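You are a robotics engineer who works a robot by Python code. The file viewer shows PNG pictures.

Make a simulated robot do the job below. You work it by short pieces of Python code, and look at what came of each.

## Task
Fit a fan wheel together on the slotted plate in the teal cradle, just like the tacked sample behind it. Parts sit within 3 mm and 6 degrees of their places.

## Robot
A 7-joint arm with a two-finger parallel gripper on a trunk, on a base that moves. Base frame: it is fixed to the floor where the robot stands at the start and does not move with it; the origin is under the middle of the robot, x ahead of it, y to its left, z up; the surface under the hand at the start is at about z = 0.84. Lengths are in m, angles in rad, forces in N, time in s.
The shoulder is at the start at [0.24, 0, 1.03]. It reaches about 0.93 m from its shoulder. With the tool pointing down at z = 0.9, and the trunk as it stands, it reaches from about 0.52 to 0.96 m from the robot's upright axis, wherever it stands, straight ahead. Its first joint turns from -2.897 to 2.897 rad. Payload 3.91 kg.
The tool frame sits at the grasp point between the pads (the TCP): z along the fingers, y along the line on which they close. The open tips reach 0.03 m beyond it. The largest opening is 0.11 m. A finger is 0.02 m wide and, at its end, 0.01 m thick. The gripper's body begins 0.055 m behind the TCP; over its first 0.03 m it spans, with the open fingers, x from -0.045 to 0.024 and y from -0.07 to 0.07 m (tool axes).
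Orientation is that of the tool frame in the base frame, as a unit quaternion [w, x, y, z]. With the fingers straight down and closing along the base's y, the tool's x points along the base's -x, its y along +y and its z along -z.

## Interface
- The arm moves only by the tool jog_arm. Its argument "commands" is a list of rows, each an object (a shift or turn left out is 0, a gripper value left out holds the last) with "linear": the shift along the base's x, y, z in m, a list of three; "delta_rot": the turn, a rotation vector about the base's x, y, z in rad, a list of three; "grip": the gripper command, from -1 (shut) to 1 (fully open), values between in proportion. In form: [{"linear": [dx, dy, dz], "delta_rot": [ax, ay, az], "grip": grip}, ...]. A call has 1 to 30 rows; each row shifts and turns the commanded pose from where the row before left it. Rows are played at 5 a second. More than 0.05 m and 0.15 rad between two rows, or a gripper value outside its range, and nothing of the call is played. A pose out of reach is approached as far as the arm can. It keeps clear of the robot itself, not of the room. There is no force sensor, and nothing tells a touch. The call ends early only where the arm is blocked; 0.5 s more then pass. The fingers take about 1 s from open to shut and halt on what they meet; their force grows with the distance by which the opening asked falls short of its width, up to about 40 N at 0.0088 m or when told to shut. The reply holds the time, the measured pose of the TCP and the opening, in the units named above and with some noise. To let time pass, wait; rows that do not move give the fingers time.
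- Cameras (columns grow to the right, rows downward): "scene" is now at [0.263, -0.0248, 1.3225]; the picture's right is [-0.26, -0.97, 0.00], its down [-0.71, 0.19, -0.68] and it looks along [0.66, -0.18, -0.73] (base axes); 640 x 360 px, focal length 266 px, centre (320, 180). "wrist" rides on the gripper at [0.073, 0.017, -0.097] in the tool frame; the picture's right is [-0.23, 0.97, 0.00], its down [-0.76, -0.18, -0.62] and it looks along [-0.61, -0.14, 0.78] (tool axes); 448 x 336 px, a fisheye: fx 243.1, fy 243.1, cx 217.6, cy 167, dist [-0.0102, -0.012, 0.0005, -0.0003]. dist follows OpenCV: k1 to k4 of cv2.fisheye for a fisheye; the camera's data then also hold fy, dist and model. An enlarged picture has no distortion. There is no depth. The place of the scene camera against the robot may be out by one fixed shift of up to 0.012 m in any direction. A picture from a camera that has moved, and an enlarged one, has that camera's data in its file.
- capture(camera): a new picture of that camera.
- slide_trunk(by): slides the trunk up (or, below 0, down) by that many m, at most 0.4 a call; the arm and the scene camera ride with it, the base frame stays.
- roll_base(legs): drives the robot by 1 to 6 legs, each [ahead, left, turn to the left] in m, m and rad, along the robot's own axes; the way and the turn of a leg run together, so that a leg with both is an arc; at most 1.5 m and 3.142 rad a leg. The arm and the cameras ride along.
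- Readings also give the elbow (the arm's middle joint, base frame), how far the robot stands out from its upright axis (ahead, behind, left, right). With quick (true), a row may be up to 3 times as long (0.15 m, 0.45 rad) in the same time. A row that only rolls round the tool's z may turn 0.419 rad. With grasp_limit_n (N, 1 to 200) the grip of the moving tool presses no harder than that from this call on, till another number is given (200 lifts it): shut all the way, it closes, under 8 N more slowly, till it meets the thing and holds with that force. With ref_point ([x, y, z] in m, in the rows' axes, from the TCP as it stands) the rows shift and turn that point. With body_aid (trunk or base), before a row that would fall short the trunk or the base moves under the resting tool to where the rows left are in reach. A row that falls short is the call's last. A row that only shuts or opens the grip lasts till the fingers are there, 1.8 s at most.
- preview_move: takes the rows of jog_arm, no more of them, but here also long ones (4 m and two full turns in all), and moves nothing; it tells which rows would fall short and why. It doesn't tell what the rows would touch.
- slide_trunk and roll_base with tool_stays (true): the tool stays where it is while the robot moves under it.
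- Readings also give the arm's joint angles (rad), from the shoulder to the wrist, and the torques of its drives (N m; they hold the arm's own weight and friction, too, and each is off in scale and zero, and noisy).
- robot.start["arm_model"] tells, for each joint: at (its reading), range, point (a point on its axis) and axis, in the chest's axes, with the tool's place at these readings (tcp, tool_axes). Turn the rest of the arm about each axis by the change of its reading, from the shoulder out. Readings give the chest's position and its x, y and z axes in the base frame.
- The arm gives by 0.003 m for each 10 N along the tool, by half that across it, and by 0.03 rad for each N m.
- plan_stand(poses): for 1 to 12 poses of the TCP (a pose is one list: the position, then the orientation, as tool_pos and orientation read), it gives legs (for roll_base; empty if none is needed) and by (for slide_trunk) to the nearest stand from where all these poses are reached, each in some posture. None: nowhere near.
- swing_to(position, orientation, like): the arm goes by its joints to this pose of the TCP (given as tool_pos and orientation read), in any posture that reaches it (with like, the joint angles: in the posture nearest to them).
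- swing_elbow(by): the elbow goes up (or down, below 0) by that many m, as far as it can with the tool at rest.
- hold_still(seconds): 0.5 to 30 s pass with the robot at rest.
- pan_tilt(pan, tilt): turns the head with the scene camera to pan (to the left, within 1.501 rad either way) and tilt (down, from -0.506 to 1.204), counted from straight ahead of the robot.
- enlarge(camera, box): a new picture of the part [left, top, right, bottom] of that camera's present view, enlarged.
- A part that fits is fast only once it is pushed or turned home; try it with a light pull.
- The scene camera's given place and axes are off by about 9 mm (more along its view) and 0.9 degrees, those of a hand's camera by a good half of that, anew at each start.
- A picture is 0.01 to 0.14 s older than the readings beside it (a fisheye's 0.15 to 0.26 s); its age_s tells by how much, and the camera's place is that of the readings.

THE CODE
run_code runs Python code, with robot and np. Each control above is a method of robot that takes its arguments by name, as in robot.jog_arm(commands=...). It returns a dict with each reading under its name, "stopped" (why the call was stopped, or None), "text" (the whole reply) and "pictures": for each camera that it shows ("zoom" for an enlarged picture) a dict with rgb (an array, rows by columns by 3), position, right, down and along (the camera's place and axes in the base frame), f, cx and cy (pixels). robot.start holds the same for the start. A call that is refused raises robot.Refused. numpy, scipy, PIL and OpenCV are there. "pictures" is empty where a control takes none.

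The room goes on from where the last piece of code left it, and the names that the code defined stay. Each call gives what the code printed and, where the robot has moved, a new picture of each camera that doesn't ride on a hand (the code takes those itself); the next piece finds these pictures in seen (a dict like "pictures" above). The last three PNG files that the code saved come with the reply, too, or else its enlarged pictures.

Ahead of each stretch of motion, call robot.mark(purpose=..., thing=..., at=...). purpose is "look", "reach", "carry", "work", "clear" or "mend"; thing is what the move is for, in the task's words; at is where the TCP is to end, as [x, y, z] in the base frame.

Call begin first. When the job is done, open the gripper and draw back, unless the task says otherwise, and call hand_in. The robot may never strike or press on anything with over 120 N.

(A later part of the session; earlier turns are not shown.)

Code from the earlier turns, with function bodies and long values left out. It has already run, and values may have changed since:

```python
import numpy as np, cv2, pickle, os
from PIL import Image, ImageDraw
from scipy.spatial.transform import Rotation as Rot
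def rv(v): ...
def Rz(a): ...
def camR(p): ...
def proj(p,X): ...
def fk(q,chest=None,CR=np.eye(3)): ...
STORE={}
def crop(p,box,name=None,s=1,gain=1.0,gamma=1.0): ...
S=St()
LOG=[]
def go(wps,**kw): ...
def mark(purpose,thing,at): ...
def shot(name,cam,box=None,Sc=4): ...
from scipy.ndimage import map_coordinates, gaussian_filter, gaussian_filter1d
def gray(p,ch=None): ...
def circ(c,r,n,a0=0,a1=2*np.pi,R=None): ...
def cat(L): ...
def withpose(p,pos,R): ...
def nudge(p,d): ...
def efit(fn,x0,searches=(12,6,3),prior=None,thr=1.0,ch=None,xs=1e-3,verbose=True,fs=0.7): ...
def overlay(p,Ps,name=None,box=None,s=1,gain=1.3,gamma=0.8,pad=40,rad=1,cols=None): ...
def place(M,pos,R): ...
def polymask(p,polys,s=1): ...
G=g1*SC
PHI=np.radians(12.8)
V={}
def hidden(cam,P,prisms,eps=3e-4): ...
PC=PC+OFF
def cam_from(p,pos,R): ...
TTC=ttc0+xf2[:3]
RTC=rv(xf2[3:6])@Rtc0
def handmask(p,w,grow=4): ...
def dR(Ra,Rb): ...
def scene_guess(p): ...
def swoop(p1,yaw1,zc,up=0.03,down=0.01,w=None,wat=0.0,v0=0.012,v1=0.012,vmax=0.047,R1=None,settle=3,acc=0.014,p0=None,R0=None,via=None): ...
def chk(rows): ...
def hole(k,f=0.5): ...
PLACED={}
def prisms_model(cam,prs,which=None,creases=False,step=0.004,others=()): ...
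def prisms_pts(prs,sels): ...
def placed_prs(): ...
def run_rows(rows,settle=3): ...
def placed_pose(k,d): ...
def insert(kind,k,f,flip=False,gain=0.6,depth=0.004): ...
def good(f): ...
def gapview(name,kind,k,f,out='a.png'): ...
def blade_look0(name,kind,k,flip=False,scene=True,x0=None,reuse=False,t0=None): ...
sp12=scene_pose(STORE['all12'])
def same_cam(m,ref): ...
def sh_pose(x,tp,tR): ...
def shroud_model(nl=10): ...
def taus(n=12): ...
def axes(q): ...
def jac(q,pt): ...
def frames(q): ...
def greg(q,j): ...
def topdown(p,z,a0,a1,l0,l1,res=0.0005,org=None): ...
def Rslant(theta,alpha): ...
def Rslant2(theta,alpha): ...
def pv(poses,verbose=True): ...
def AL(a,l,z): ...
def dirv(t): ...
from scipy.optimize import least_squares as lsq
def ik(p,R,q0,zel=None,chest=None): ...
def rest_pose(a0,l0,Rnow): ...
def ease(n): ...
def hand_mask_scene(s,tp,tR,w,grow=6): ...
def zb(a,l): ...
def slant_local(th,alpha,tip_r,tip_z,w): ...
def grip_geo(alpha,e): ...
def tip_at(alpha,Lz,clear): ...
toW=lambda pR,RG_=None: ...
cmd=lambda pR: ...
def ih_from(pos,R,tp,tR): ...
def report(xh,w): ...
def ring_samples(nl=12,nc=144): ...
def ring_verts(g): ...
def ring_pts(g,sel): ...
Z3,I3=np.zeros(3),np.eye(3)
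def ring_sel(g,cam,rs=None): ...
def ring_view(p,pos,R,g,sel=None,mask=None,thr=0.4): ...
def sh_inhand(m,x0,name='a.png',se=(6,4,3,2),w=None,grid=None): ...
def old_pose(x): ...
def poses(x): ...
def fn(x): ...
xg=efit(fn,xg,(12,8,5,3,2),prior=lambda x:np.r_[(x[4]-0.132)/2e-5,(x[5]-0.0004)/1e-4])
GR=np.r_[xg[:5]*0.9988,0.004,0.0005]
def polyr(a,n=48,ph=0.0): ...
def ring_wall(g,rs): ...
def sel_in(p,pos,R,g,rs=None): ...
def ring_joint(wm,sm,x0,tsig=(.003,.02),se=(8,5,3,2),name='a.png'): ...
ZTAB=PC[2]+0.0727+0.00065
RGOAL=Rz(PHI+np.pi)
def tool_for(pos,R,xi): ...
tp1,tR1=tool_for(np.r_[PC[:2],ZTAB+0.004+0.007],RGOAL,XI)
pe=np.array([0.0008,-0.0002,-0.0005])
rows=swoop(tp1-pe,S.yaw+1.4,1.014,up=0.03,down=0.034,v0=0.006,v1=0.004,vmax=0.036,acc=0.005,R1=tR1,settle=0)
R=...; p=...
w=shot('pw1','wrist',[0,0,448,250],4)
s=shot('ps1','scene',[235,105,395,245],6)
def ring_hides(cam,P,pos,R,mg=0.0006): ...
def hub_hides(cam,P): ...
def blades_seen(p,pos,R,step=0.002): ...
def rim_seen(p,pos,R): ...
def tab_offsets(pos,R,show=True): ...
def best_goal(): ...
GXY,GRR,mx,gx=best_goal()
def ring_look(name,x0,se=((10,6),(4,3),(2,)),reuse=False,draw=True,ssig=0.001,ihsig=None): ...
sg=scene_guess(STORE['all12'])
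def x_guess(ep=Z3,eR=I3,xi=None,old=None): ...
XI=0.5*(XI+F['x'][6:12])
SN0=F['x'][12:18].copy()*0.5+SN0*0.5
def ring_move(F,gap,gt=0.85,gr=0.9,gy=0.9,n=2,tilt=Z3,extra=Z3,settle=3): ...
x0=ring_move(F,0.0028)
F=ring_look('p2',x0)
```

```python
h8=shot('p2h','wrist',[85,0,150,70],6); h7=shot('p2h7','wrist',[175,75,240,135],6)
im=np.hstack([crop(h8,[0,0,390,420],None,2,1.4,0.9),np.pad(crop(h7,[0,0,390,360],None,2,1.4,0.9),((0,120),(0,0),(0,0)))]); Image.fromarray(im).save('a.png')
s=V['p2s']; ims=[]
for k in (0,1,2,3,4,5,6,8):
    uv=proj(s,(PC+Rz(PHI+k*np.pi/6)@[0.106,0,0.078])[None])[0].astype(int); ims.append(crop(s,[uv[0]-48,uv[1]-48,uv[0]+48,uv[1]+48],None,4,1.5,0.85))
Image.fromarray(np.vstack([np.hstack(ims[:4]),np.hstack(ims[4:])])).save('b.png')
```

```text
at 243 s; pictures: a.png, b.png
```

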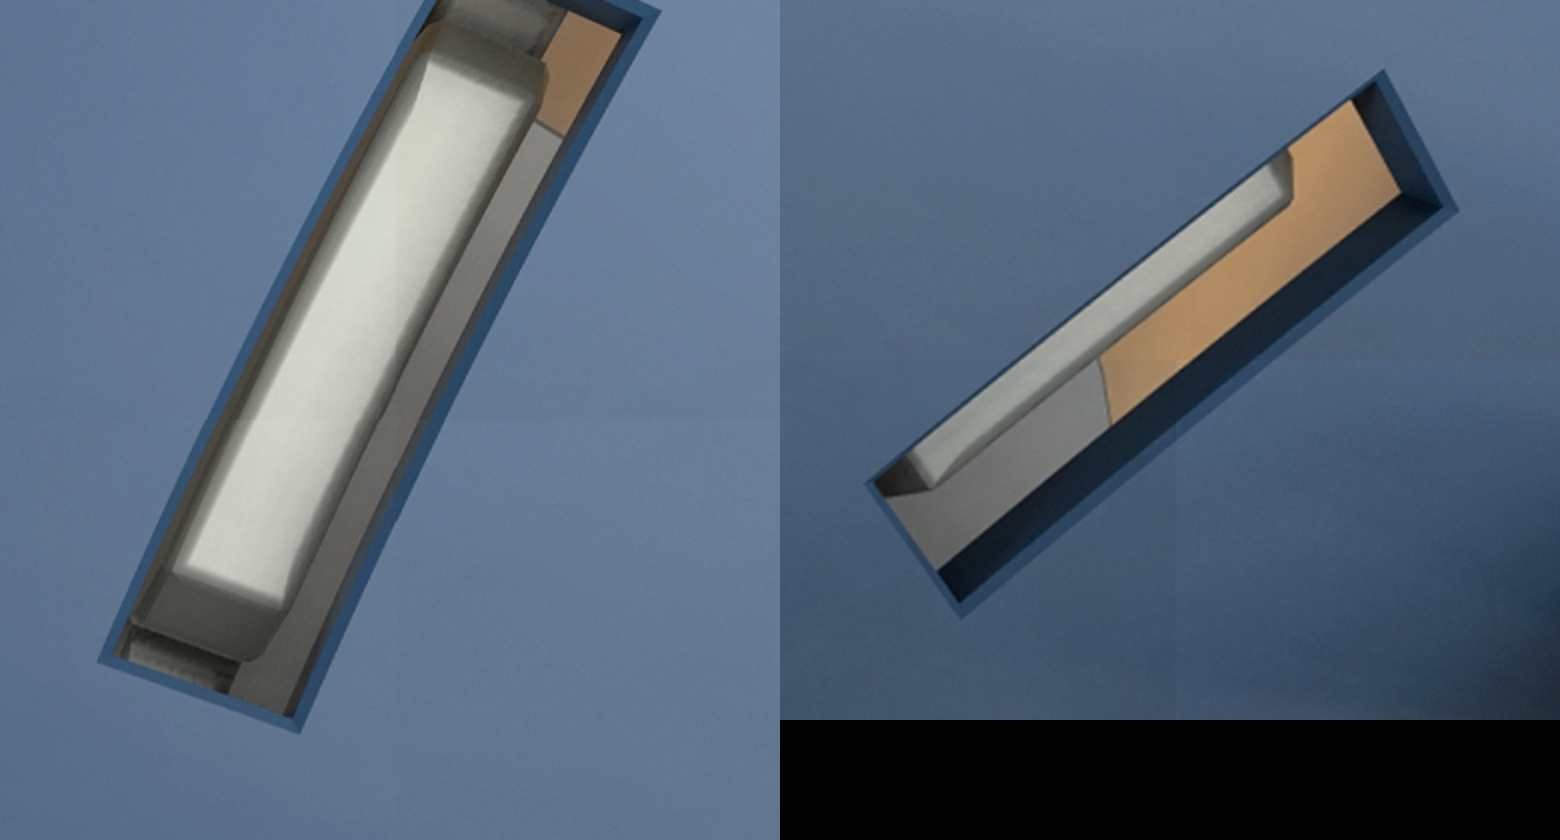

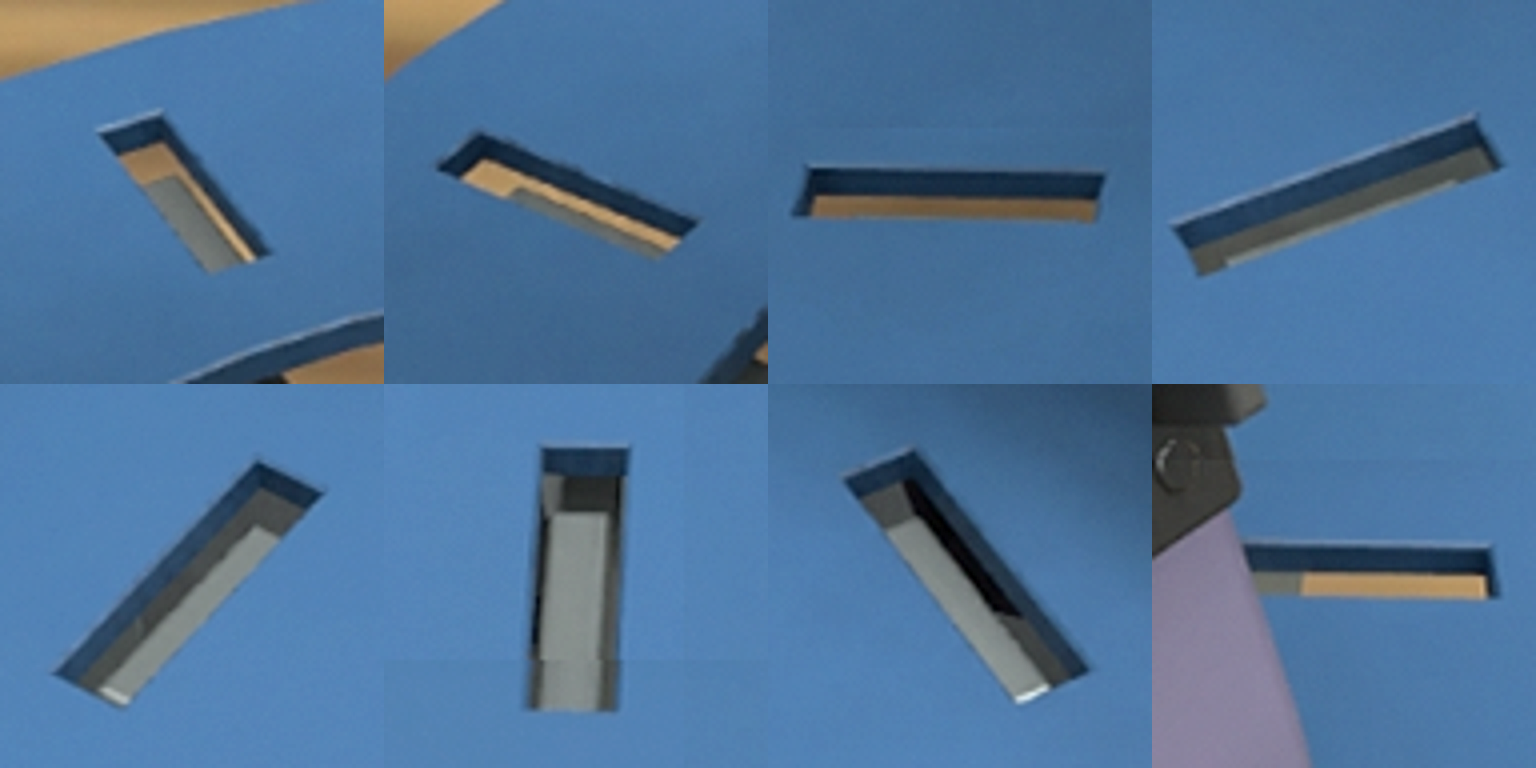

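```python
def first_edges(p,P,T,inw,lo,hi,mask=None,thr=0.7,tl=3):
    """first colour step met on the way from the material (inw: 3D unit vector into it) to the void; px range lo..hi"""
    uv=proj(p,P); t=proj(p,P+T*1e-4)-uv; t/=np.linalg.norm(t,axis=1)[:,None]; n=np.c_[-t[:,1],t[:,0]]
    n*=-np.sign(((proj(p,P+inw*1e-4)-uv)*n).sum(1))[:,None]
    s=np.arange(lo-3,hi+3.01,0.25); D=0
    for c in range(3):
        g=gray(p,tuple(np.eye(3)[c])); prof=0
        for k in range(-tl,tl+1):
            X=uv[:,None,:]+n[:,None,:]*s[None,:,None]+t[:,None,:]*k
            prof=prof+map_coordinates(g,[X[...,1]-.5,X[...,0]-.5],order=1,mode='nearest')/(2*tl+1)
        D=D+(gaussian_filter1d(prof,2.0,axis=1,order=1)*4)**2
    D=np.sqrt(D/3); pk=(D>=np.roll(D,1,1))&(D>np.roll(D,-1,1))&(D>thr)&(s[None]>=lo)&(s[None]<=hi)&(D>0.12*D.max(1,keepdims=True))
    i=np.clip(pk.argmax(1),1,len(s)-2); r=np.arange(len(i)); a,b,c=D[r,i-1],D[r,i],D[r,i+1]
    off=s[i]+0.25*np.clip(0.5*(a-c)/np.minimum(a-2*b+c,-1e-9),-1,1); H,W=p['rgb'].shape[:2]; ok=pk.any(1)&(uv[:,0]>14)&(uv[:,1]>14)&(uv[:,0]<W-14)&(uv[:,1]<H-14)
    if mask is not None: ui=np.clip(uv.astype(int),0,[W-1,H-1]); ok&=mask[ui[:,1],ui[:,0]]
    return uv+n*off[:,None],n,ok
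RS2=ring_samples(24,288); RS2[RS2[:,0]>2,1]+=np.radians(0.625)
def top_pts(g,rs):
    Q,m=ring_wall(g,rs); z=0*Q[:,0]; return np.c_[Q,z],np.c_[m[:,1],-m[:,0],z],-np.c_[m,z]
def rob(r,f): return np.sign(r)*f*np.sqrt(np.log1p((r/f)**2))
def top_fit(ms,poses0,g0,freeg=True,its=((-12,10),(-7,5),(-5,3)),gs=None):
    qs=[withpose(m,TTC,RTC) for m in ms]; mks=[handmask(m,m['rd']['width'],8) for m in ms]; n=len(ms); x=np.r_[g0[:5],np.zeros(6*n)]
    ps=lambda x:[(poses0[i][0]+x[5+6*i:8+6*i],rv(x[8+6*i:11+6*i])@poses0[i][1]) for i in range(n)]
    for lo,hi in its:
        E=[]
        for q,mk,(p,R) in zip(qs,mks,ps(x)):
            P,T,I=top_pts(x[:5],RS2); e=first_edges(q,P@R.T+p,T@R.T,I@R.T,lo,hi,mk,thr=1.0); E.append((e[0][e[2]],e[1][e[2]],RS2[e[2]]))
        def res(x,split=False):
            o=[((proj(q,top_pts(x[:5],e[2])[0]@R.T+p)-e[0])*e[1]).sum(1) for q,e,(p,R) in zip(qs,E,ps(x))]
            return o if split else np.r_[rob(np.concatenate(o),0.5),(x[:5]-g0[:5])/(gs if gs is not None else 1e-6)]
        s=lsq(res,x,x_scale=1e-3); x=s.x
    o=res(x,True); print('n',[len(r) for r in o],'med',[round(float(np.median(np.abs(r))),2) for r in o],'inl',[round(float((np.abs(r)<.7).mean()),2) for r in o]); top_fit.E=E; top_fit.o=o
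    top_fit.sd=np.sqrt(np.diag(np.linalg.inv(s.jac.T@s.jac)))
    return x[:5],ps(x)
w6=shot('p2w6','wrist',[0,0,280,230],6)
GT0=GR[:5]+np.array([-.0005,.0005,.001,.0005,-.0005])
P5=poses(xg)[:4]+[sh_pose(XI,Z3,I3)]*2
GT,PP=top_fit([STORE[n] for n in ('sh_w','sh_g','sh_l2','sh_d','p1w','p2w6')],P5,GT0,gs=np.array([1,1,1,1,1e-6]))
print(GT*1e3)
for i in (4,5):
    xi=ih_from(*PP[i],Z3,I3); print((xi[:3]*1e3).round(2),np.degrees(xi[3:]).round(2))
print(top_fit.sd[-6:]*[1e3,1e3,1e3,57,57,57])
e=top_fit.E[5]; o=top_fit.o[5]; P=top_pts(GT,e[2])[0]@PP[5][1].T+PP[5][0]
overlay(withpose(w6,TTC,RTC),[P[np.abs(o)>=.7],P[np.abs(o)<.7]],'a.png',s=0.9,box=[0,0,1680,1380],gain=1.5)
```

```text
n [772, 449, 656, 688, 253, 255] med [0.24, 0.17, 0.23, 0.25, 0.19, 0.25] inl [0.69, 0.84, 0.71, 0.71, 0.93, 0.89]
[ 92.5584 119.3023   7.3491  80.21   131.3416]
[-0.33  0.   -0.26] [ 0.54  0.28 -0.22]
[-0.34 -0.01 -0.23] [ 0.65  0.19 -0.27]
[0.0281 0.0859 0.1425 0.084  0.0269 0.0174]
at 243 s; pictures: a.png
```

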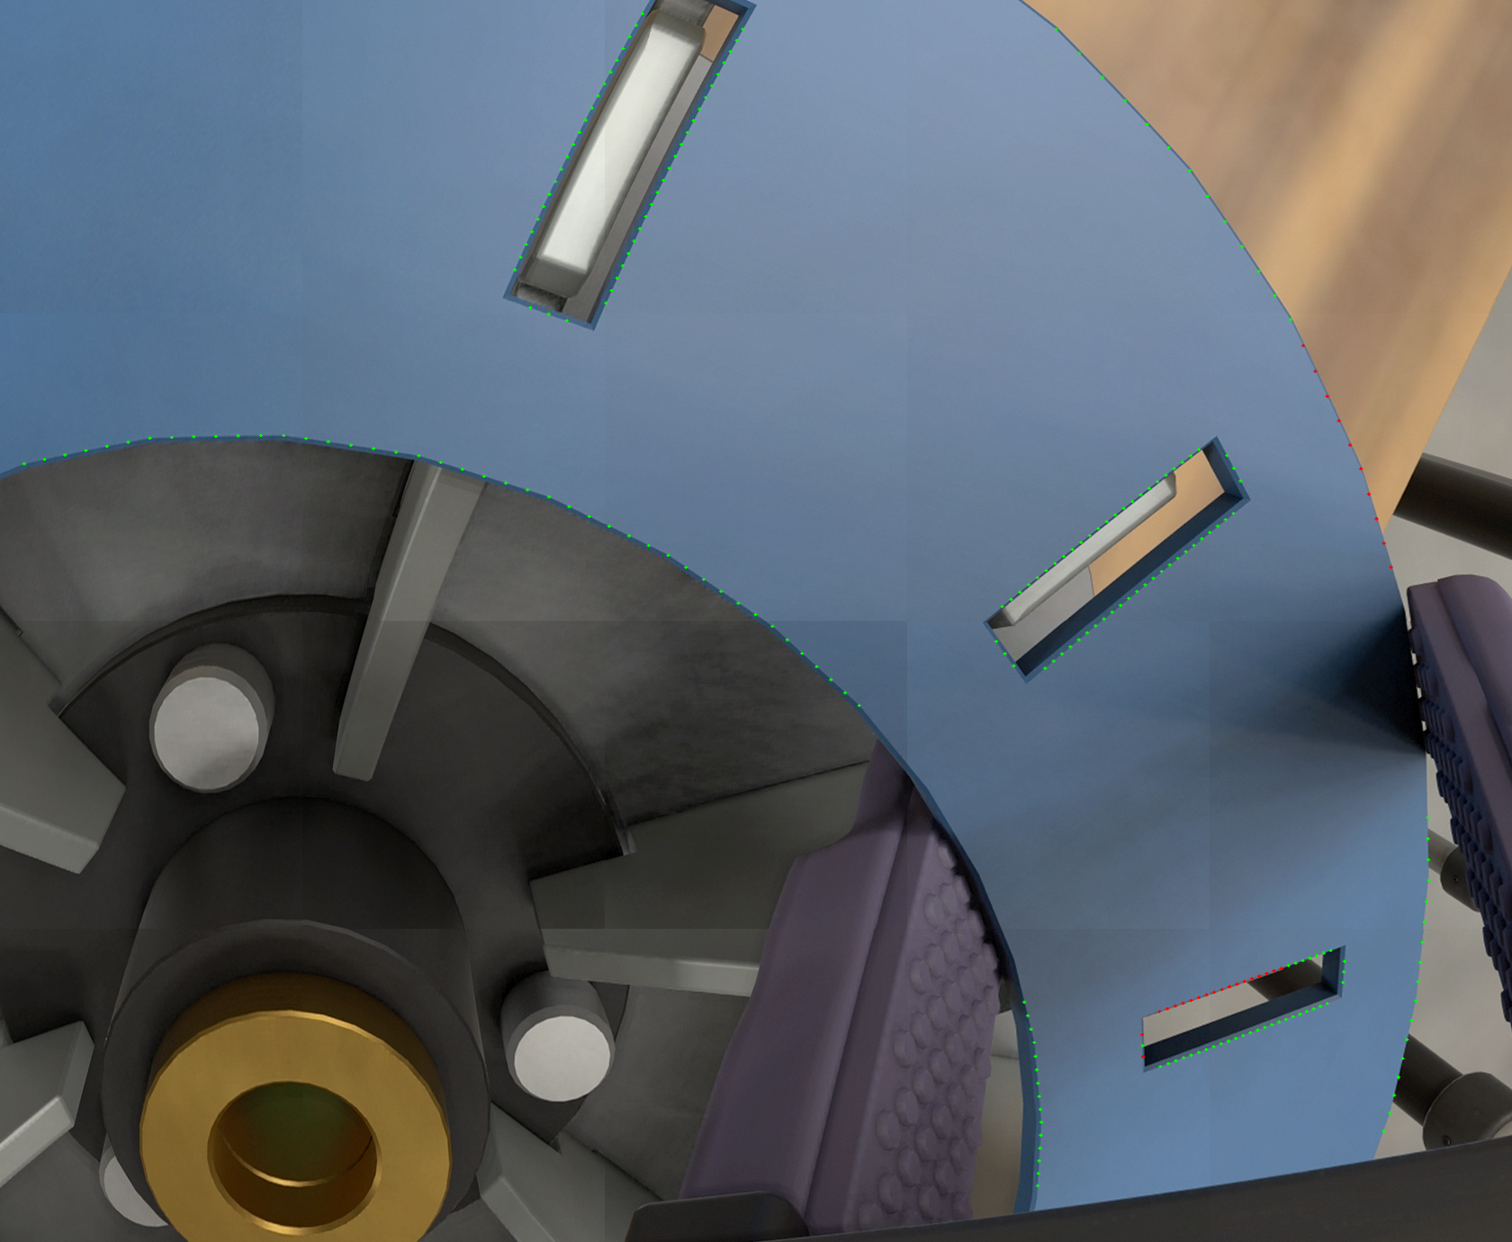

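```python
GT=GT*106/105.93; BV=0.00045
GT_,PP=top_fit([STORE['p1w'],STORE['p2w6']],PP[4:],GT)
XI=np.mean([ih_from(*p,Z3,I3) for p in PP],0); print(XI[:3]*1e3,np.degrees(XI[3:]))
def slot_profiles(m,k,zoff,xi=None):
    q=withpose(m,TTC,RTC); pos,R=sh_pose(XI if xi is None else xi,Z3,I3); Rk=R@Rz((k-6)*np.pi/6); g=m['rgb'].astype(float)
    rr=np.arange(0.089,0.123,0.00005); tt=np.arange(-0.006,0.006,0.00005); A,B=np.meshgrid(rr,tt)
    uv=proj(q,np.c_[A.ravel(),B.ravel(),0*A.ravel()+zoff]@Rk.T+pos)
    im=np.stack([map_coordinates(g[...,c],[uv[:,1]-.5,uv[:,0]-.5],order=1) for c in range(3)],-1).reshape(A.shape+(3,))
    print('camera in slot frame',(Rk.T@(TTC-pos)*1e3).round(1))
    return rr*1e3,tt*1e3,im
def peaks(x,prof,thr=1.0):
    d=gaussian_filter1d(prof,1.5,order=1); i=np.where((np.abs(d)>=np.abs(np.roll(d,1)))&(np.abs(d)>np.abs(np.roll(d,-1)))&(np.abs(d)>thr))[0]; return [(round(float(x[j]),2),round(float(d[j]),1)) for j in i]
for zo in (-0.00045,-0.0062):
    rr,tt,im=slot_profiles(STORE['p2w6'],8,zo); g=im.mean(2)
    print(zo,'across',peaks(tt,g[:,(rr>98)&(rr<103)].mean(1),.5),'\n     ',peaks(tt,g[:,(rr>108)&(rr<113)].mean(1),.5)); print('along',peaks(rr,g[(tt>-.5)&(tt<1.5)].mean(0),.5))
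Image.fromarray(cv2.resize(np.clip(im*1.3,0,255).astype(np.uint8),None,fx=2,fy=2)).save('a.png')
rr,tt,im=slot_profiles(STORE['p2w6'],7,-0.0062); g=im.mean(2); print(peaks(tt,g[:,(rr>104)&(rr<112)].mean(1),.5))
rr,tt,im=slot_profiles(STORE['p2w6'],7,-0.00045); g=im.mean(2); print(peaks(tt,g[:,(rr>104)&(rr<112)].mean(1),.5))
```

```text
n [253, 255] med [0.19, 0.24] inl [0.93, 0.89]
[-0.3851 -0.071  -0.2092] [ 0.5905  0.2332 -0.2481]
camera in slot frame [92.5  8.5 97.8]
-0.00045 across [(-3.75, -8.7), (-3.2, -0.7), (-2.95, 5.1), (-1.75, -4.1), (-1.1, 8.7), (-0.05, 0.5), (2.2, -10.8), (2.65, -6.5), (3.0, 2.1), (3.3, 2.0), (3.7, 6.6)] 
      [(-3.75, -9.4), (-3.25, -0.8), (-2.95, 9.9), (-1.75, -9.2), (-1.4, 5.6), (-1.1, 8.5), (2.2, -9.9), (2.55, -5.3), (2.85, -4.9), (3.05, 1.1), (3.3, 2.7), (3.7, 6.7)]
along [(92.6, -5.8), (93.25, -2.5), (93.65, -2.0), (94.1, 4.4), (94.45, 0.8), (96.15, 6.0), (96.45, 8.6), (114.0, -0.7), (114.65, -8.2), (115.05, -3.6), (115.55, -0.6), (115.8, -0.6), (116.2, 0.8), (116.75, 1.1), (117.0, 1.4), (117.6, -4.1), (118.05, -3.1)]
camera in slot frame [92.5  8.5 97.8]
-0.0062 across [(-4.45, -8.4), (-3.85, -0.7), (-3.6, 5.1), (-2.35, -4.0), (-1.7, 8.3), (1.85, -10.4), (2.3, -6.3), (2.7, 2.1), (3.0, 2.0), (3.4, 6.7)] 
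      [(-4.45, -9.0), (-3.9, -0.7), (-3.6, 9.5), (-2.35, -8.5), (-2.0, 5.3), (-1.65, 8.0), (1.8, -9.4), (2.2, -5.0), (2.5, -5.2), (2.75, 1.3), (3.0, 2.5), (3.4, 7.0)]
along [(92.6, -5.6), (93.0, 0.8), (93.3, -2.4), (93.75, -2.5), (94.25, 4.3), (94.55, 0.8), (96.4, 5.8), (96.7, 8.5), (115.3, -0.7), (116.0, -8.0), (116.35, -3.4), (116.95, -0.6), (117.2, -0.6), (117.6, 1.1), (118.2, 1.0), (118.45, 1.2), (118.9, -4.0), (119.3, -3.0)]
camera in slot frame [75.8 53.6 97.8]
[(-4.8, 15.5), (-1.9, -7.6), (-1.65, 2.8), (-1.3, 6.5), (0.3, -16.3), (0.55, 5.9)]
camera in slot frame [75.8 53.6 97.8]
[(-4.0, -3.8), (-3.35, -4.9), (-1.55, 15.6), (1.2, -8.4), (1.4, 3.0), (1.75, 6.9), (3.25, -17.0), (3.5, 5.9)]
at 243 s; pictures: a.png
```

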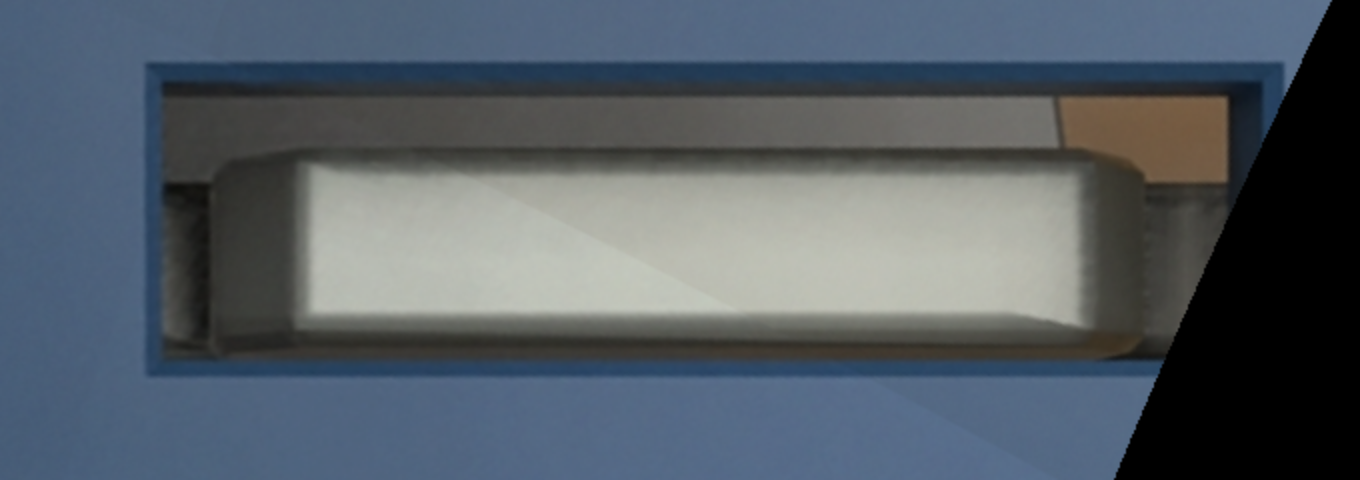

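```python
GR=np.array([0.09305,0.11895,0.00652,0.07985,0.13185,0.004,0.00042])
HP=np.array([(530,-90),(530,215),(570,280),(572,365),(630,402),(720,405),(785,560),(822,585),(895,540),(940,470),(1010,690),(1030,722),(1065,722),(1120,680),(1095,540),(1038,340),(1120,275),(1095,170),(1080,40),(1000,-90)],float)/1.5+60
HP_tcp=proj(V['p2s'],S.tp[None])[0]
def tab8(wm):
    """bright top face of tab 8 as rays: returns centre as seen on the plane z=-6.2mm of the slot frame"""
    import io,contextlib
    with contextlib.redirect_stdout(io.StringIO()): rr,tt,im=slot_profiles(wm,8,-0.0062)
    g=im.mean(2); ts=[]
    for lo,hi in ((98,103),(104,110)):
        pr=g[:,(rr>lo)&(rr<hi)].mean(1); top=pr.max(); i=np.where(pr>top*0.8)[0]; c=(i[0]+i[-1])//2; d=gaussian_filter1d(pr,1.5,order=1)
        a=np.where((tt>tt[c]-2.05)&(tt<tt[c]-1.3))[0]; b=np.where((tt>tt[c]+1.3)&(tt<tt[c]+2.05))[0]; ts.append((tt[a[d[a].argmax()]],tt[b[d[b].argmin()]]))
    ts=np.array(ts); tc=ts.mean(); pr=g[(tt>tc-1)&(tt<tc+1)].mean(0); d=gaussian_filter1d(pr,2,order=1); i=np.where(pr>pr.max()*0.7)[0]
    a=np.arange(i[0]-12,i[0]+12); b=np.arange(i[-1]-12,min(i[-1]+12,len(rr))); rs=np.array([rr[a[d[a].argmax()]],rr[b[d[b].argmin()]]])
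    print('tab 8 seen t',ts.round(2).tolist(),'r',rs.round(2)); return np.array([rs.mean(),tc,-6.2])*1e-3
def ring_look(name,x0,se=((8,5),(4,3),(2,)),reuse=False,draw=True,wb=True,use8=True):
    wm=STORE[name+'w'] if reuse else shot(name+'w','wrist',[0,0,280,230],6); sm=STORE[name+'s'] if reuse else shot(name+'s','scene',[235,105,395,245],6)
    _,pp=top_fit([wm],[sh_pose(XI,Z3,I3)],GT); xi=ih_from(*pp[0],Z3,I3); print('in hand now',(xi[:3]*1e3).round(2),np.degrees(xi[3:]).round(2))
    xi0=XI if (np.abs(xi-XI)<np.r_[[.0003]*3,[.004]*3]).all() else xi
    s0=scene_guess(sm); mw=handmask(wm,S.w,8); x=np.array(x0,float); x[6:12]=xi0
    if use8:
        T8=tab8(wm); p_,R_=sh_pose(XI,Z3,I3); uv8=proj(withpose(wm,TTC,RTC),(p_+R_@Rz(np.pi/3)@T8)[None])[0]; X8=PLACED[8][1][0]+PLACED[8][1][1]@[0.106,0,0.0727]
    def st(x):
        pos=np.r_[PC[:2],ZTAB]+x[:3]; R=rv(x[3:6])@RGOAL; tp,tR=tool_for(pos,R,x[6:12]); g=GR*np.r_[[1+x[18]]*5,1,1]
        return pos,R,tp,tR,cam_from(wm,tp,tR),nudge(s0,x[12:18]),g
    def prior(x):
        o=np.r_[(x[12:18]-SN0)/np.r_[[.001]*3,[.002]*3],x[18]/0.0005,(x[6:12]-xi0)/np.r_[[.00002]*3,[.0005]*3]]
        if use8: o=np.r_[o,(proj(st(x)[4],X8[None])[0]-uv8)*1.5]
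        return o
    for s_ in se:
        pos,R,tp,tR,q,s,g=st(x); ms=polymask(s,[HP+proj(s,tp[None])[0]-HP_tcp])
        ss_=sel_in(s,pos,R,g); Bw=blades_seen(q,pos,R,0.003); Bs=blades_seen(s,pos,R); Rs=rim_seen(s,pos,R)
        def fn(x):
            pos,R,tp,tR,q,s,g=st(x)
            return [ring_view(s,pos,R,g,ss_,ms),(s,)+Bs+(dict(mask=ms,thr=.4),),(s,)+Rs+(dict(mask=ms,thr=.4),)]+([(q,)+Bw+(dict(mask=mw,thr=.3),)] if wb else [])
        x=efit(fn,x,s_,prior=prior,verbose=s_ is se[-1])
    pos,R,tp,tR,q,s,g=st(x); S.tp,S.tR=tp,tR; V[name+'w']=q; V[name+'s']=s
    print('ring',(x[:3]*1e3).round(2),np.degrees(x[3:6]).round(2),'sd',(efit.sd[:3]*1e3).round(2),np.degrees(efit.sd[3:6]).round(2),'scale %.2f%%'%(x[18]*100),'tab8 res px',prior(x)[-2:].round(1)/1.5)
    print('tool err',((tp-S.cp)*1e3).round(2),dR(tR,S.cR).round(2),'scene',(x[12:15]*1e3).round(2),np.degrees(x[15:18]).round(2))
    off=tab_offsets(pos,R)
    if draw:
        M=fn(x); overlay(s,[M[i][1][efit.E[i][2]] for i in (0,1,2)],'b.png',s=1.5,box=[60,60,900,800],gain=1.5)
        if wb: overlay(q,[M[3][1][~efit.E[3][2]],M[3][1][efit.E[3][2]]],'a.png',s=0.85,box=[0,0,1680,1380],gain=1.8)
    return dict(x=x,pos=pos,R=R,off=off)
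np.set_printoptions(linewidth=170,suppress=True,precision=4)
F=ring_look('p3',F['x'])
F2=ring_look('p3',F['x'],reuse=True,wb=False,draw=False)
F3=ring_look('p3',F['x'],reuse=True,use8=False,draw=False)
```

```text
n [255] med [0.24] inl [0.89]
in hand now [-0.39 -0.08 -0.2 ] [ 0.64  0.19 -0.27]
tab 8 seen t [[-1.7, 1.85], [-1.7, 1.85]] r [ 96.7 116. ]
fit n [413, 371, 121, 87] of [648, 552, 137, 387] med px [0.3, 0.29, 0.22, 0.63]
ring [-0.51  0.58  6.06] [-0.08 -0.01  0.27] sd [0.04 0.04 0.06] [0.04 0.04 0.02] scale 0.06% tab8 res px [ 0.4    -1.1333]
tool err [ 1.53 -0.31 -0.93] [-0.29 -0.02  0.09] scene [-0.58  0.24  0.57] [0.02 0.06 0.01]
k       [ 0.  1.  2.  3.  4.  5.  6.  7.  8.  9. 10. 11.]
tab r   [ 0.32 -0.28  0.15 -0.15 -0.85 -0.43 -0.51 -0.15  0.48  0.92  0.69  0.42]
tab t   [-0.66 -1.21 -1.   -0.26 -0.24 -0.36  0.31  0.33  0.08 -0.14 -0.73 -0.97]
gap z   [2.1 2.1 2.1 1.7 1.9 1.9 2.  2.1 2.1 2.2 2.2 2.2]
n [255] med [0.24] inl [0.89]
in hand now [-0.39 -0.08 -0.2 ] [ 0.64  0.19 -0.27]
tab 8 seen t [[-1.7, 1.85], [-1.7, 1.85]] r [ 96.7 116. ]
fit n [413, 362, 121] of [648, 545, 137] med px [0.27, 0.32, 0.24]
ring [-0.55  0.51  5.92] [0.   0.09 0.27] sd [0.07 0.05 0.1 ] [0.06 0.05 0.03] scale 0.07% tab8 res px [-0.     -0.8667]
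tool err [ 1.5  -0.38 -1.01] [-0.22  0.12  0.1 ] scene [-0.28 -0.17  0.76] [-0.03  0.04  0.04]
k       [ 0.  1.  2.  3.  4.  5.  6.  7.  8.  9. 10. 11.]
tab r   [ 0.38 -0.2   0.22 -0.09 -0.83 -0.46 -0.58 -0.23  0.41  0.87  0.68  0.45]
tab t   [-0.6  -1.19 -1.01 -0.31 -0.3  -0.42  0.28  0.33  0.12 -0.07 -0.64 -0.88]
gap z   [1.8 1.9 2.  1.8 2.  2.  2.  1.9 1.9 1.9 1.8 1.8]
n [255] med [0.24] inl [0.89]
in hand now [-0.39 -0.08 -0.2 ] [ 0.64  0.19 -0.27]
fit n [412, 372, 119, 97] of [648, 553, 137, 387] med px [0.32, 0.28, 0.22, 0.65]
ring [-0.46  0.68  6.06] [-0.11 -0.01  0.27] sd [0.04 0.04 0.07] [0.04 0.04 0.02] scale 0.06% tab8 res px [ 0.1333 -0.4667]
tool err [ 1.57 -0.18 -0.92] [-0.32 -0.02  0.1 ] scene [-0.87  0.31  0.56] [ 0.03  0.09 -0.02]
k       [ 0.  1.  2.  3.  4.  5.  6.  7.  8.  9. 10. 11.]
tab r   [ 0.26 -0.38  0.04 -0.23 -0.88 -0.42 -0.45 -0.05  0.59  1.    0.73  0.4 ]
tab t   [-0.74 -1.24 -0.97 -0.18 -0.13 -0.24  0.41  0.38  0.07 -0.2  -0.82 -1.06]
gap z   [2.1 2.1 2.  1.7 1.9 1.9 2.  2.1 2.2 2.2 2.2 2.2]
at 243 s; pictures: b.png, a.png
```

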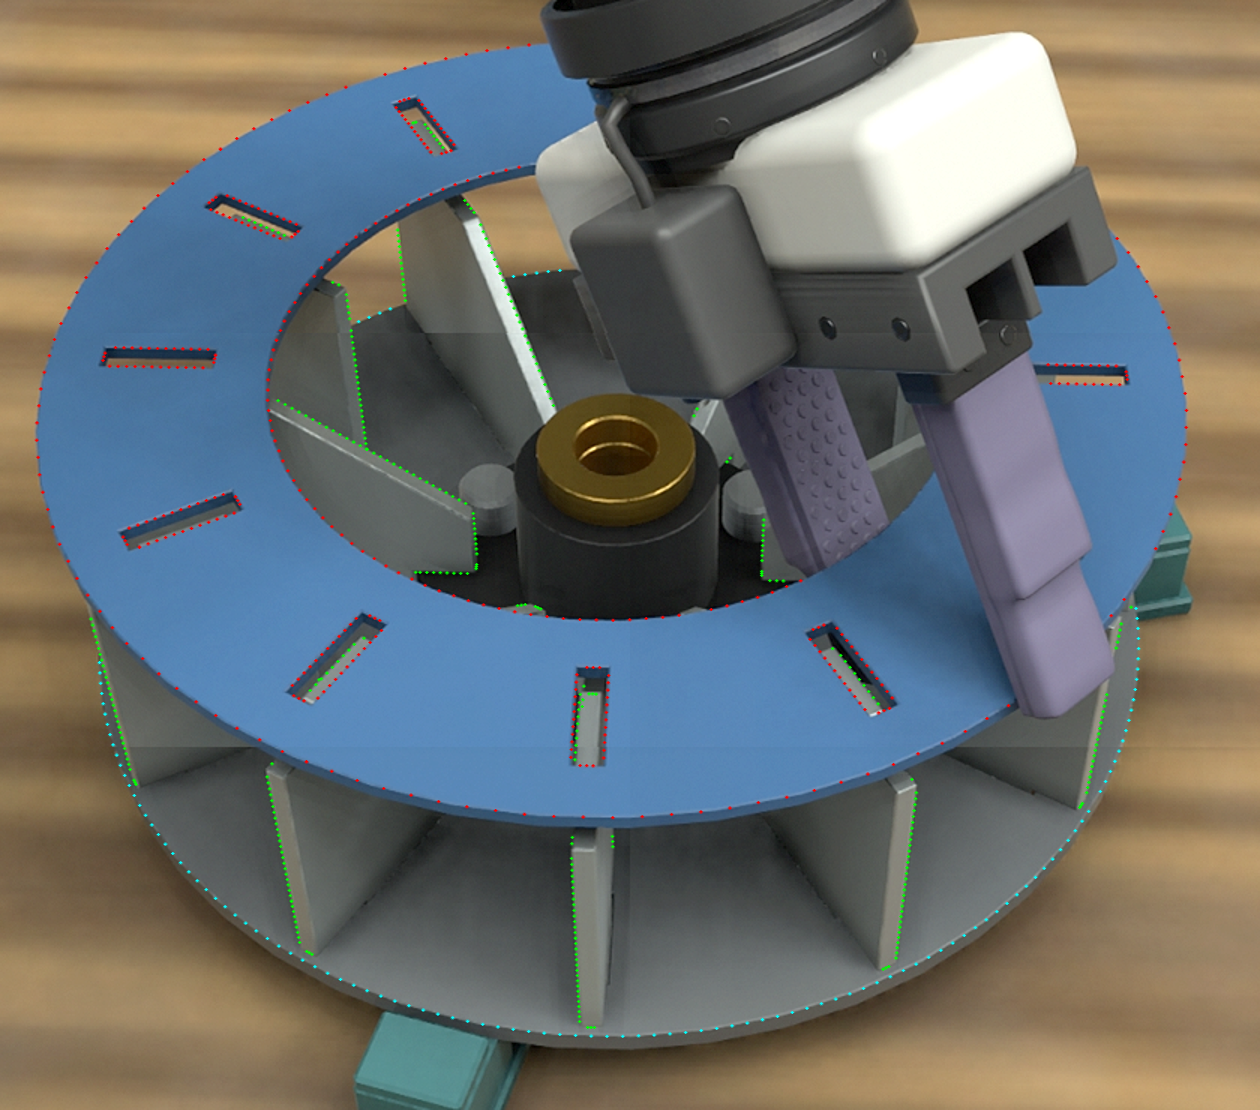

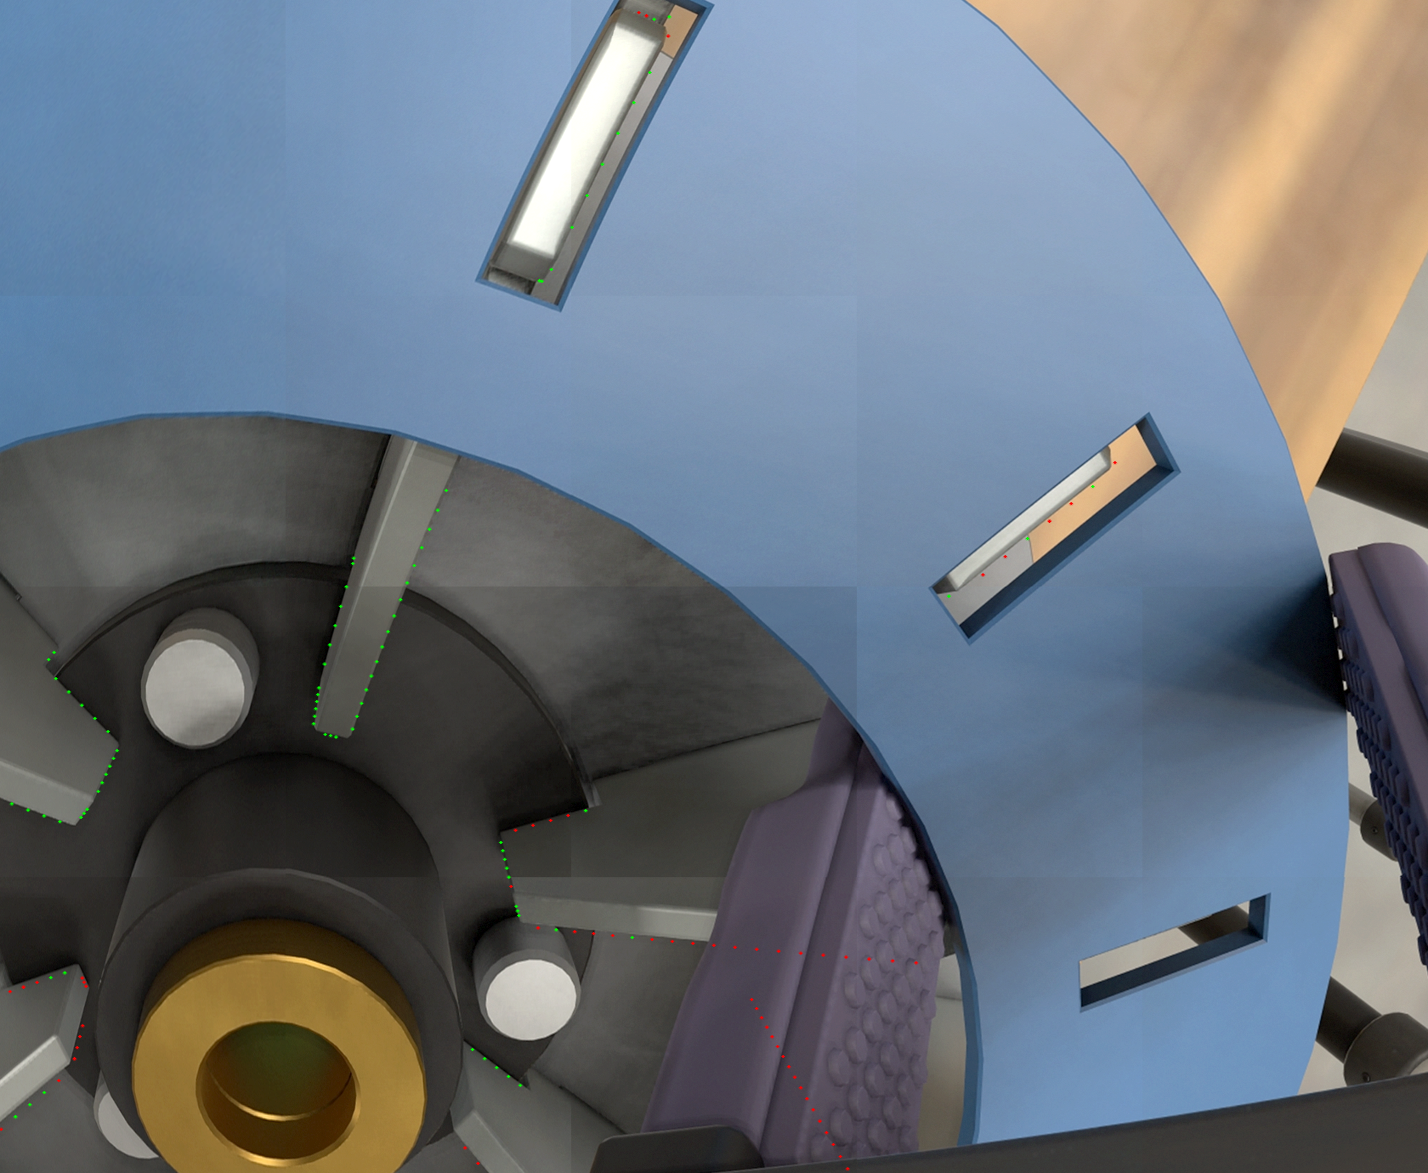

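```python
Fm=dict(F); Fm['pos']=(F['pos']+F2['pos'])/2; Fm['R']=rv(Rot.from_matrix(F2['R']@F['R'].T).as_rotvec()/2)@F['R']; S.tp,S.tR=tool_for(Fm['pos'],Fm['R'],XI)
GXY,GRR,mx,gx=best_goal(); print(gx,mx); tab_offsets(np.r_[GXY,ZTAB+0.004],GRR)
q=np.array(S.q); pos,R,pts=fk(q); J=jac(q,pos).T; Jp=np.linalg.pinv(J); print('axes',axes(q)[4:].round(2),'tool',S.tR.T.round(2))
print('descent 5mm',np.degrees(Jp@[0,0,-.005,0,0,0]).round(2))
dyaw=Rot.from_matrix(GRR@Fm['R'].T).as_rotvec(); print(np.degrees(dyaw))
def twist(e,dz=0):
    d=np.r_[GXY-Fm['pos'][:2],dz]; arm=S.tp-Fm['pos']; return np.r_[d+np.cross(e,arm),e]
for nm,e in (('yaw',np.array([0,0,dyaw[2]])),('about y',S.tR[:,1]*dyaw[2]/S.tR[2,1])):
    tw=twist(e); print(nm,(tw[:3]*1e3).round(2),np.degrees(Jp@tw).round(2))
for r in LOG[-3:]: print(r['joint angles'])
```

```text
[-0.2488  0.0943  0.0743] 0.3577114509294377
k       [ 0.  1.  2.  3.  4.  5.  6.  7.  8.  9. 10. 11.]
tab r   [ 0.18 -0.14  0.53  0.38 -0.32 -0.05 -0.37 -0.28  0.1   0.4   0.17  0.04]
tab t   [ 0.29 -0.26 -0.18  0.31  0.05 -0.31  0.22  0.24  0.12  0.14 -0.16 -0.16]
gap z   [ 0.   0.1  0.2 -0.2 -0.  -0.1 -0.1 -0.1 -0.1 -0.   0.   0.1]
axes [[ 0.33 -0.94 -0.  ]
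 [ 0.81  0.29 -0.52]
 [-0.46 -0.24 -0.85]] tool [[ 0.47 -0.89 -0.  ]
 [-0.75 -0.4   0.52]
 [-0.46 -0.24 -0.85]]
descent 5mm [ 0.02 -0.32  0.52  0.24  0.49 -0.39  0.11]
[ 0.0381 -0.0401 -0.2285]
yaw [ 0.09 -0.1   0.  ] [ 0.1  -0.02  0.01 -0.08  0.01  0.13  0.17]
about y [ 0.12 -0.16 -0.01] [ 0.28  0.1   0.13 -0.24 -0.09  0.35  0.03]
[-0.737, 1.936, 2.154, 0.929, 0.677, 1.848, 1.094]
[-0.754, 1.831, 1.45, 1.962, 0.733, 1.504, -0.112]
[-0.757, 1.833, 1.459, 1.974, 0.742, 1.494, -0.122]
at 243 s; pictures: none, as the robot has not moved
```

```python
def ring_twist(F,e,d,n=1,settle=4):
    arm=S.tp-F['pos']; p1=S.cp+d+rv(e)@arm-arm; old=(S.tp-S.cp,S.tR@S.cR.T)
    go([dict(p=p1,R=rv(e)@S.cR,n=n),dict(n=settle)])
    return x_guess(old[0],old[1],XI,F['x'])
e=S.tR[:,1]*dyaw[2]/S.tR[2,1]*0.9
x0=ring_twist(Fm,e,np.r_[(GXY-Fm['pos'][:2])*0.9,0])
F=ring_look('p4',x0)
F2=ring_look('p4',F['x'],reuse=True,wb=False,draw=False)
```

```text
t 244.6 stop None pos [ 0.5735 -0.1651  0.96  ] err_mm [ 0.3 -0.5  1. ] yaw 117.44 rot_err_deg [-0.02 -0.03 -0.13] w 0.0456
   q [-0.749  1.836  1.461  1.967  0.74   1.506 -0.122] tau [  0.52  15.91 -12.06  -3.64  -0.87  -0.11  -0.02] elbow [0.5149, 0.2102, 1.1251] chest [0.1414, -0.0009, 1.0286] base [-0.0024, 0.0004, 0.002]
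n [255] med [0.24] inl [0.97]
in hand now [-0.39 -0.08 -0.2 ] [ 0.66  0.18 -0.27]
tab 8 seen t [[-1.4, 2.15], [-1.35, 2.2]] r [ 96.1 115.6]
fit n [413, 353, 121, 106] of [648, 534, 137, 398] med px [0.19, 0.31, 0.23, 0.7]
ring [-0.05 -0.17  6.92] [ 0.51  0.28 -0.21] sd [0.04 0.04 0.06] [0.04 0.04 0.02] scale 0.05% tab8 res px [ 0.2667 -0.2   ]
tool err [ 1.54 -0.29 -0.12] [-0.02  0.15 -0.21] scene [-0.49  0.6   0.99] [0.02 0.06 0.05]
k       [ 0.  1.  2.  3.  4.  5.  6.  7.  8.  9. 10. 11.]
tab r   [ 0.06 -0.12  0.68  0.61 -0.06  0.17 -0.26 -0.3  -0.05  0.15 -0.1  -0.19]
tab t   [0.99 0.47 0.5  0.89 0.5  0.01 0.44 0.43 0.36 0.49 0.32 0.46]
gap z   [2.6 3.3 3.8 3.7 3.9 3.6 3.1 2.5 2.1 1.8 1.8 2.1]
n [255] med [0.24] inl [0.97]
in hand now [-0.39 -0.08 -0.2 ] [ 0.66  0.18 -0.27]
tab 8 seen t [[-1.4, 2.15], [-1.35, 2.2]] r [ 96.1 115.6]
fit n [413, 353, 121] of [648, 539, 137] med px [0.18, 0.32, 0.22]
ring [-0.19 -0.12  7.1 ] [ 0.58  0.35 -0.15] sd [0.07 0.05 0.1 ] [0.06 0.05 0.03] scale 0.04% tab8 res px [ 0.0667 -1.    ]
tool err [ 1.46 -0.34  0.12] [ 0.06  0.23 -0.12] scene [-0.26  0.08  0.88] [-0.03  0.03  0.05]
k       [ 0.  1.  2.  3.  4.  5.  6.  7.  8.  9. 10. 11.]
tab r   [ 0.19 -0.05  0.66  0.51 -0.21  0.01 -0.39 -0.37 -0.03  0.25  0.05 -0.03]
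tab t   [ 0.78  0.21  0.23  0.65  0.32 -0.08  0.43  0.47  0.41  0.51  0.27  0.33]
gap z   [2.7 3.5 4.  4.  4.2 3.9 3.4 2.7 2.1 1.8 1.8 2.1]
at 245 s; pictures: scene, b.png, a.png
```

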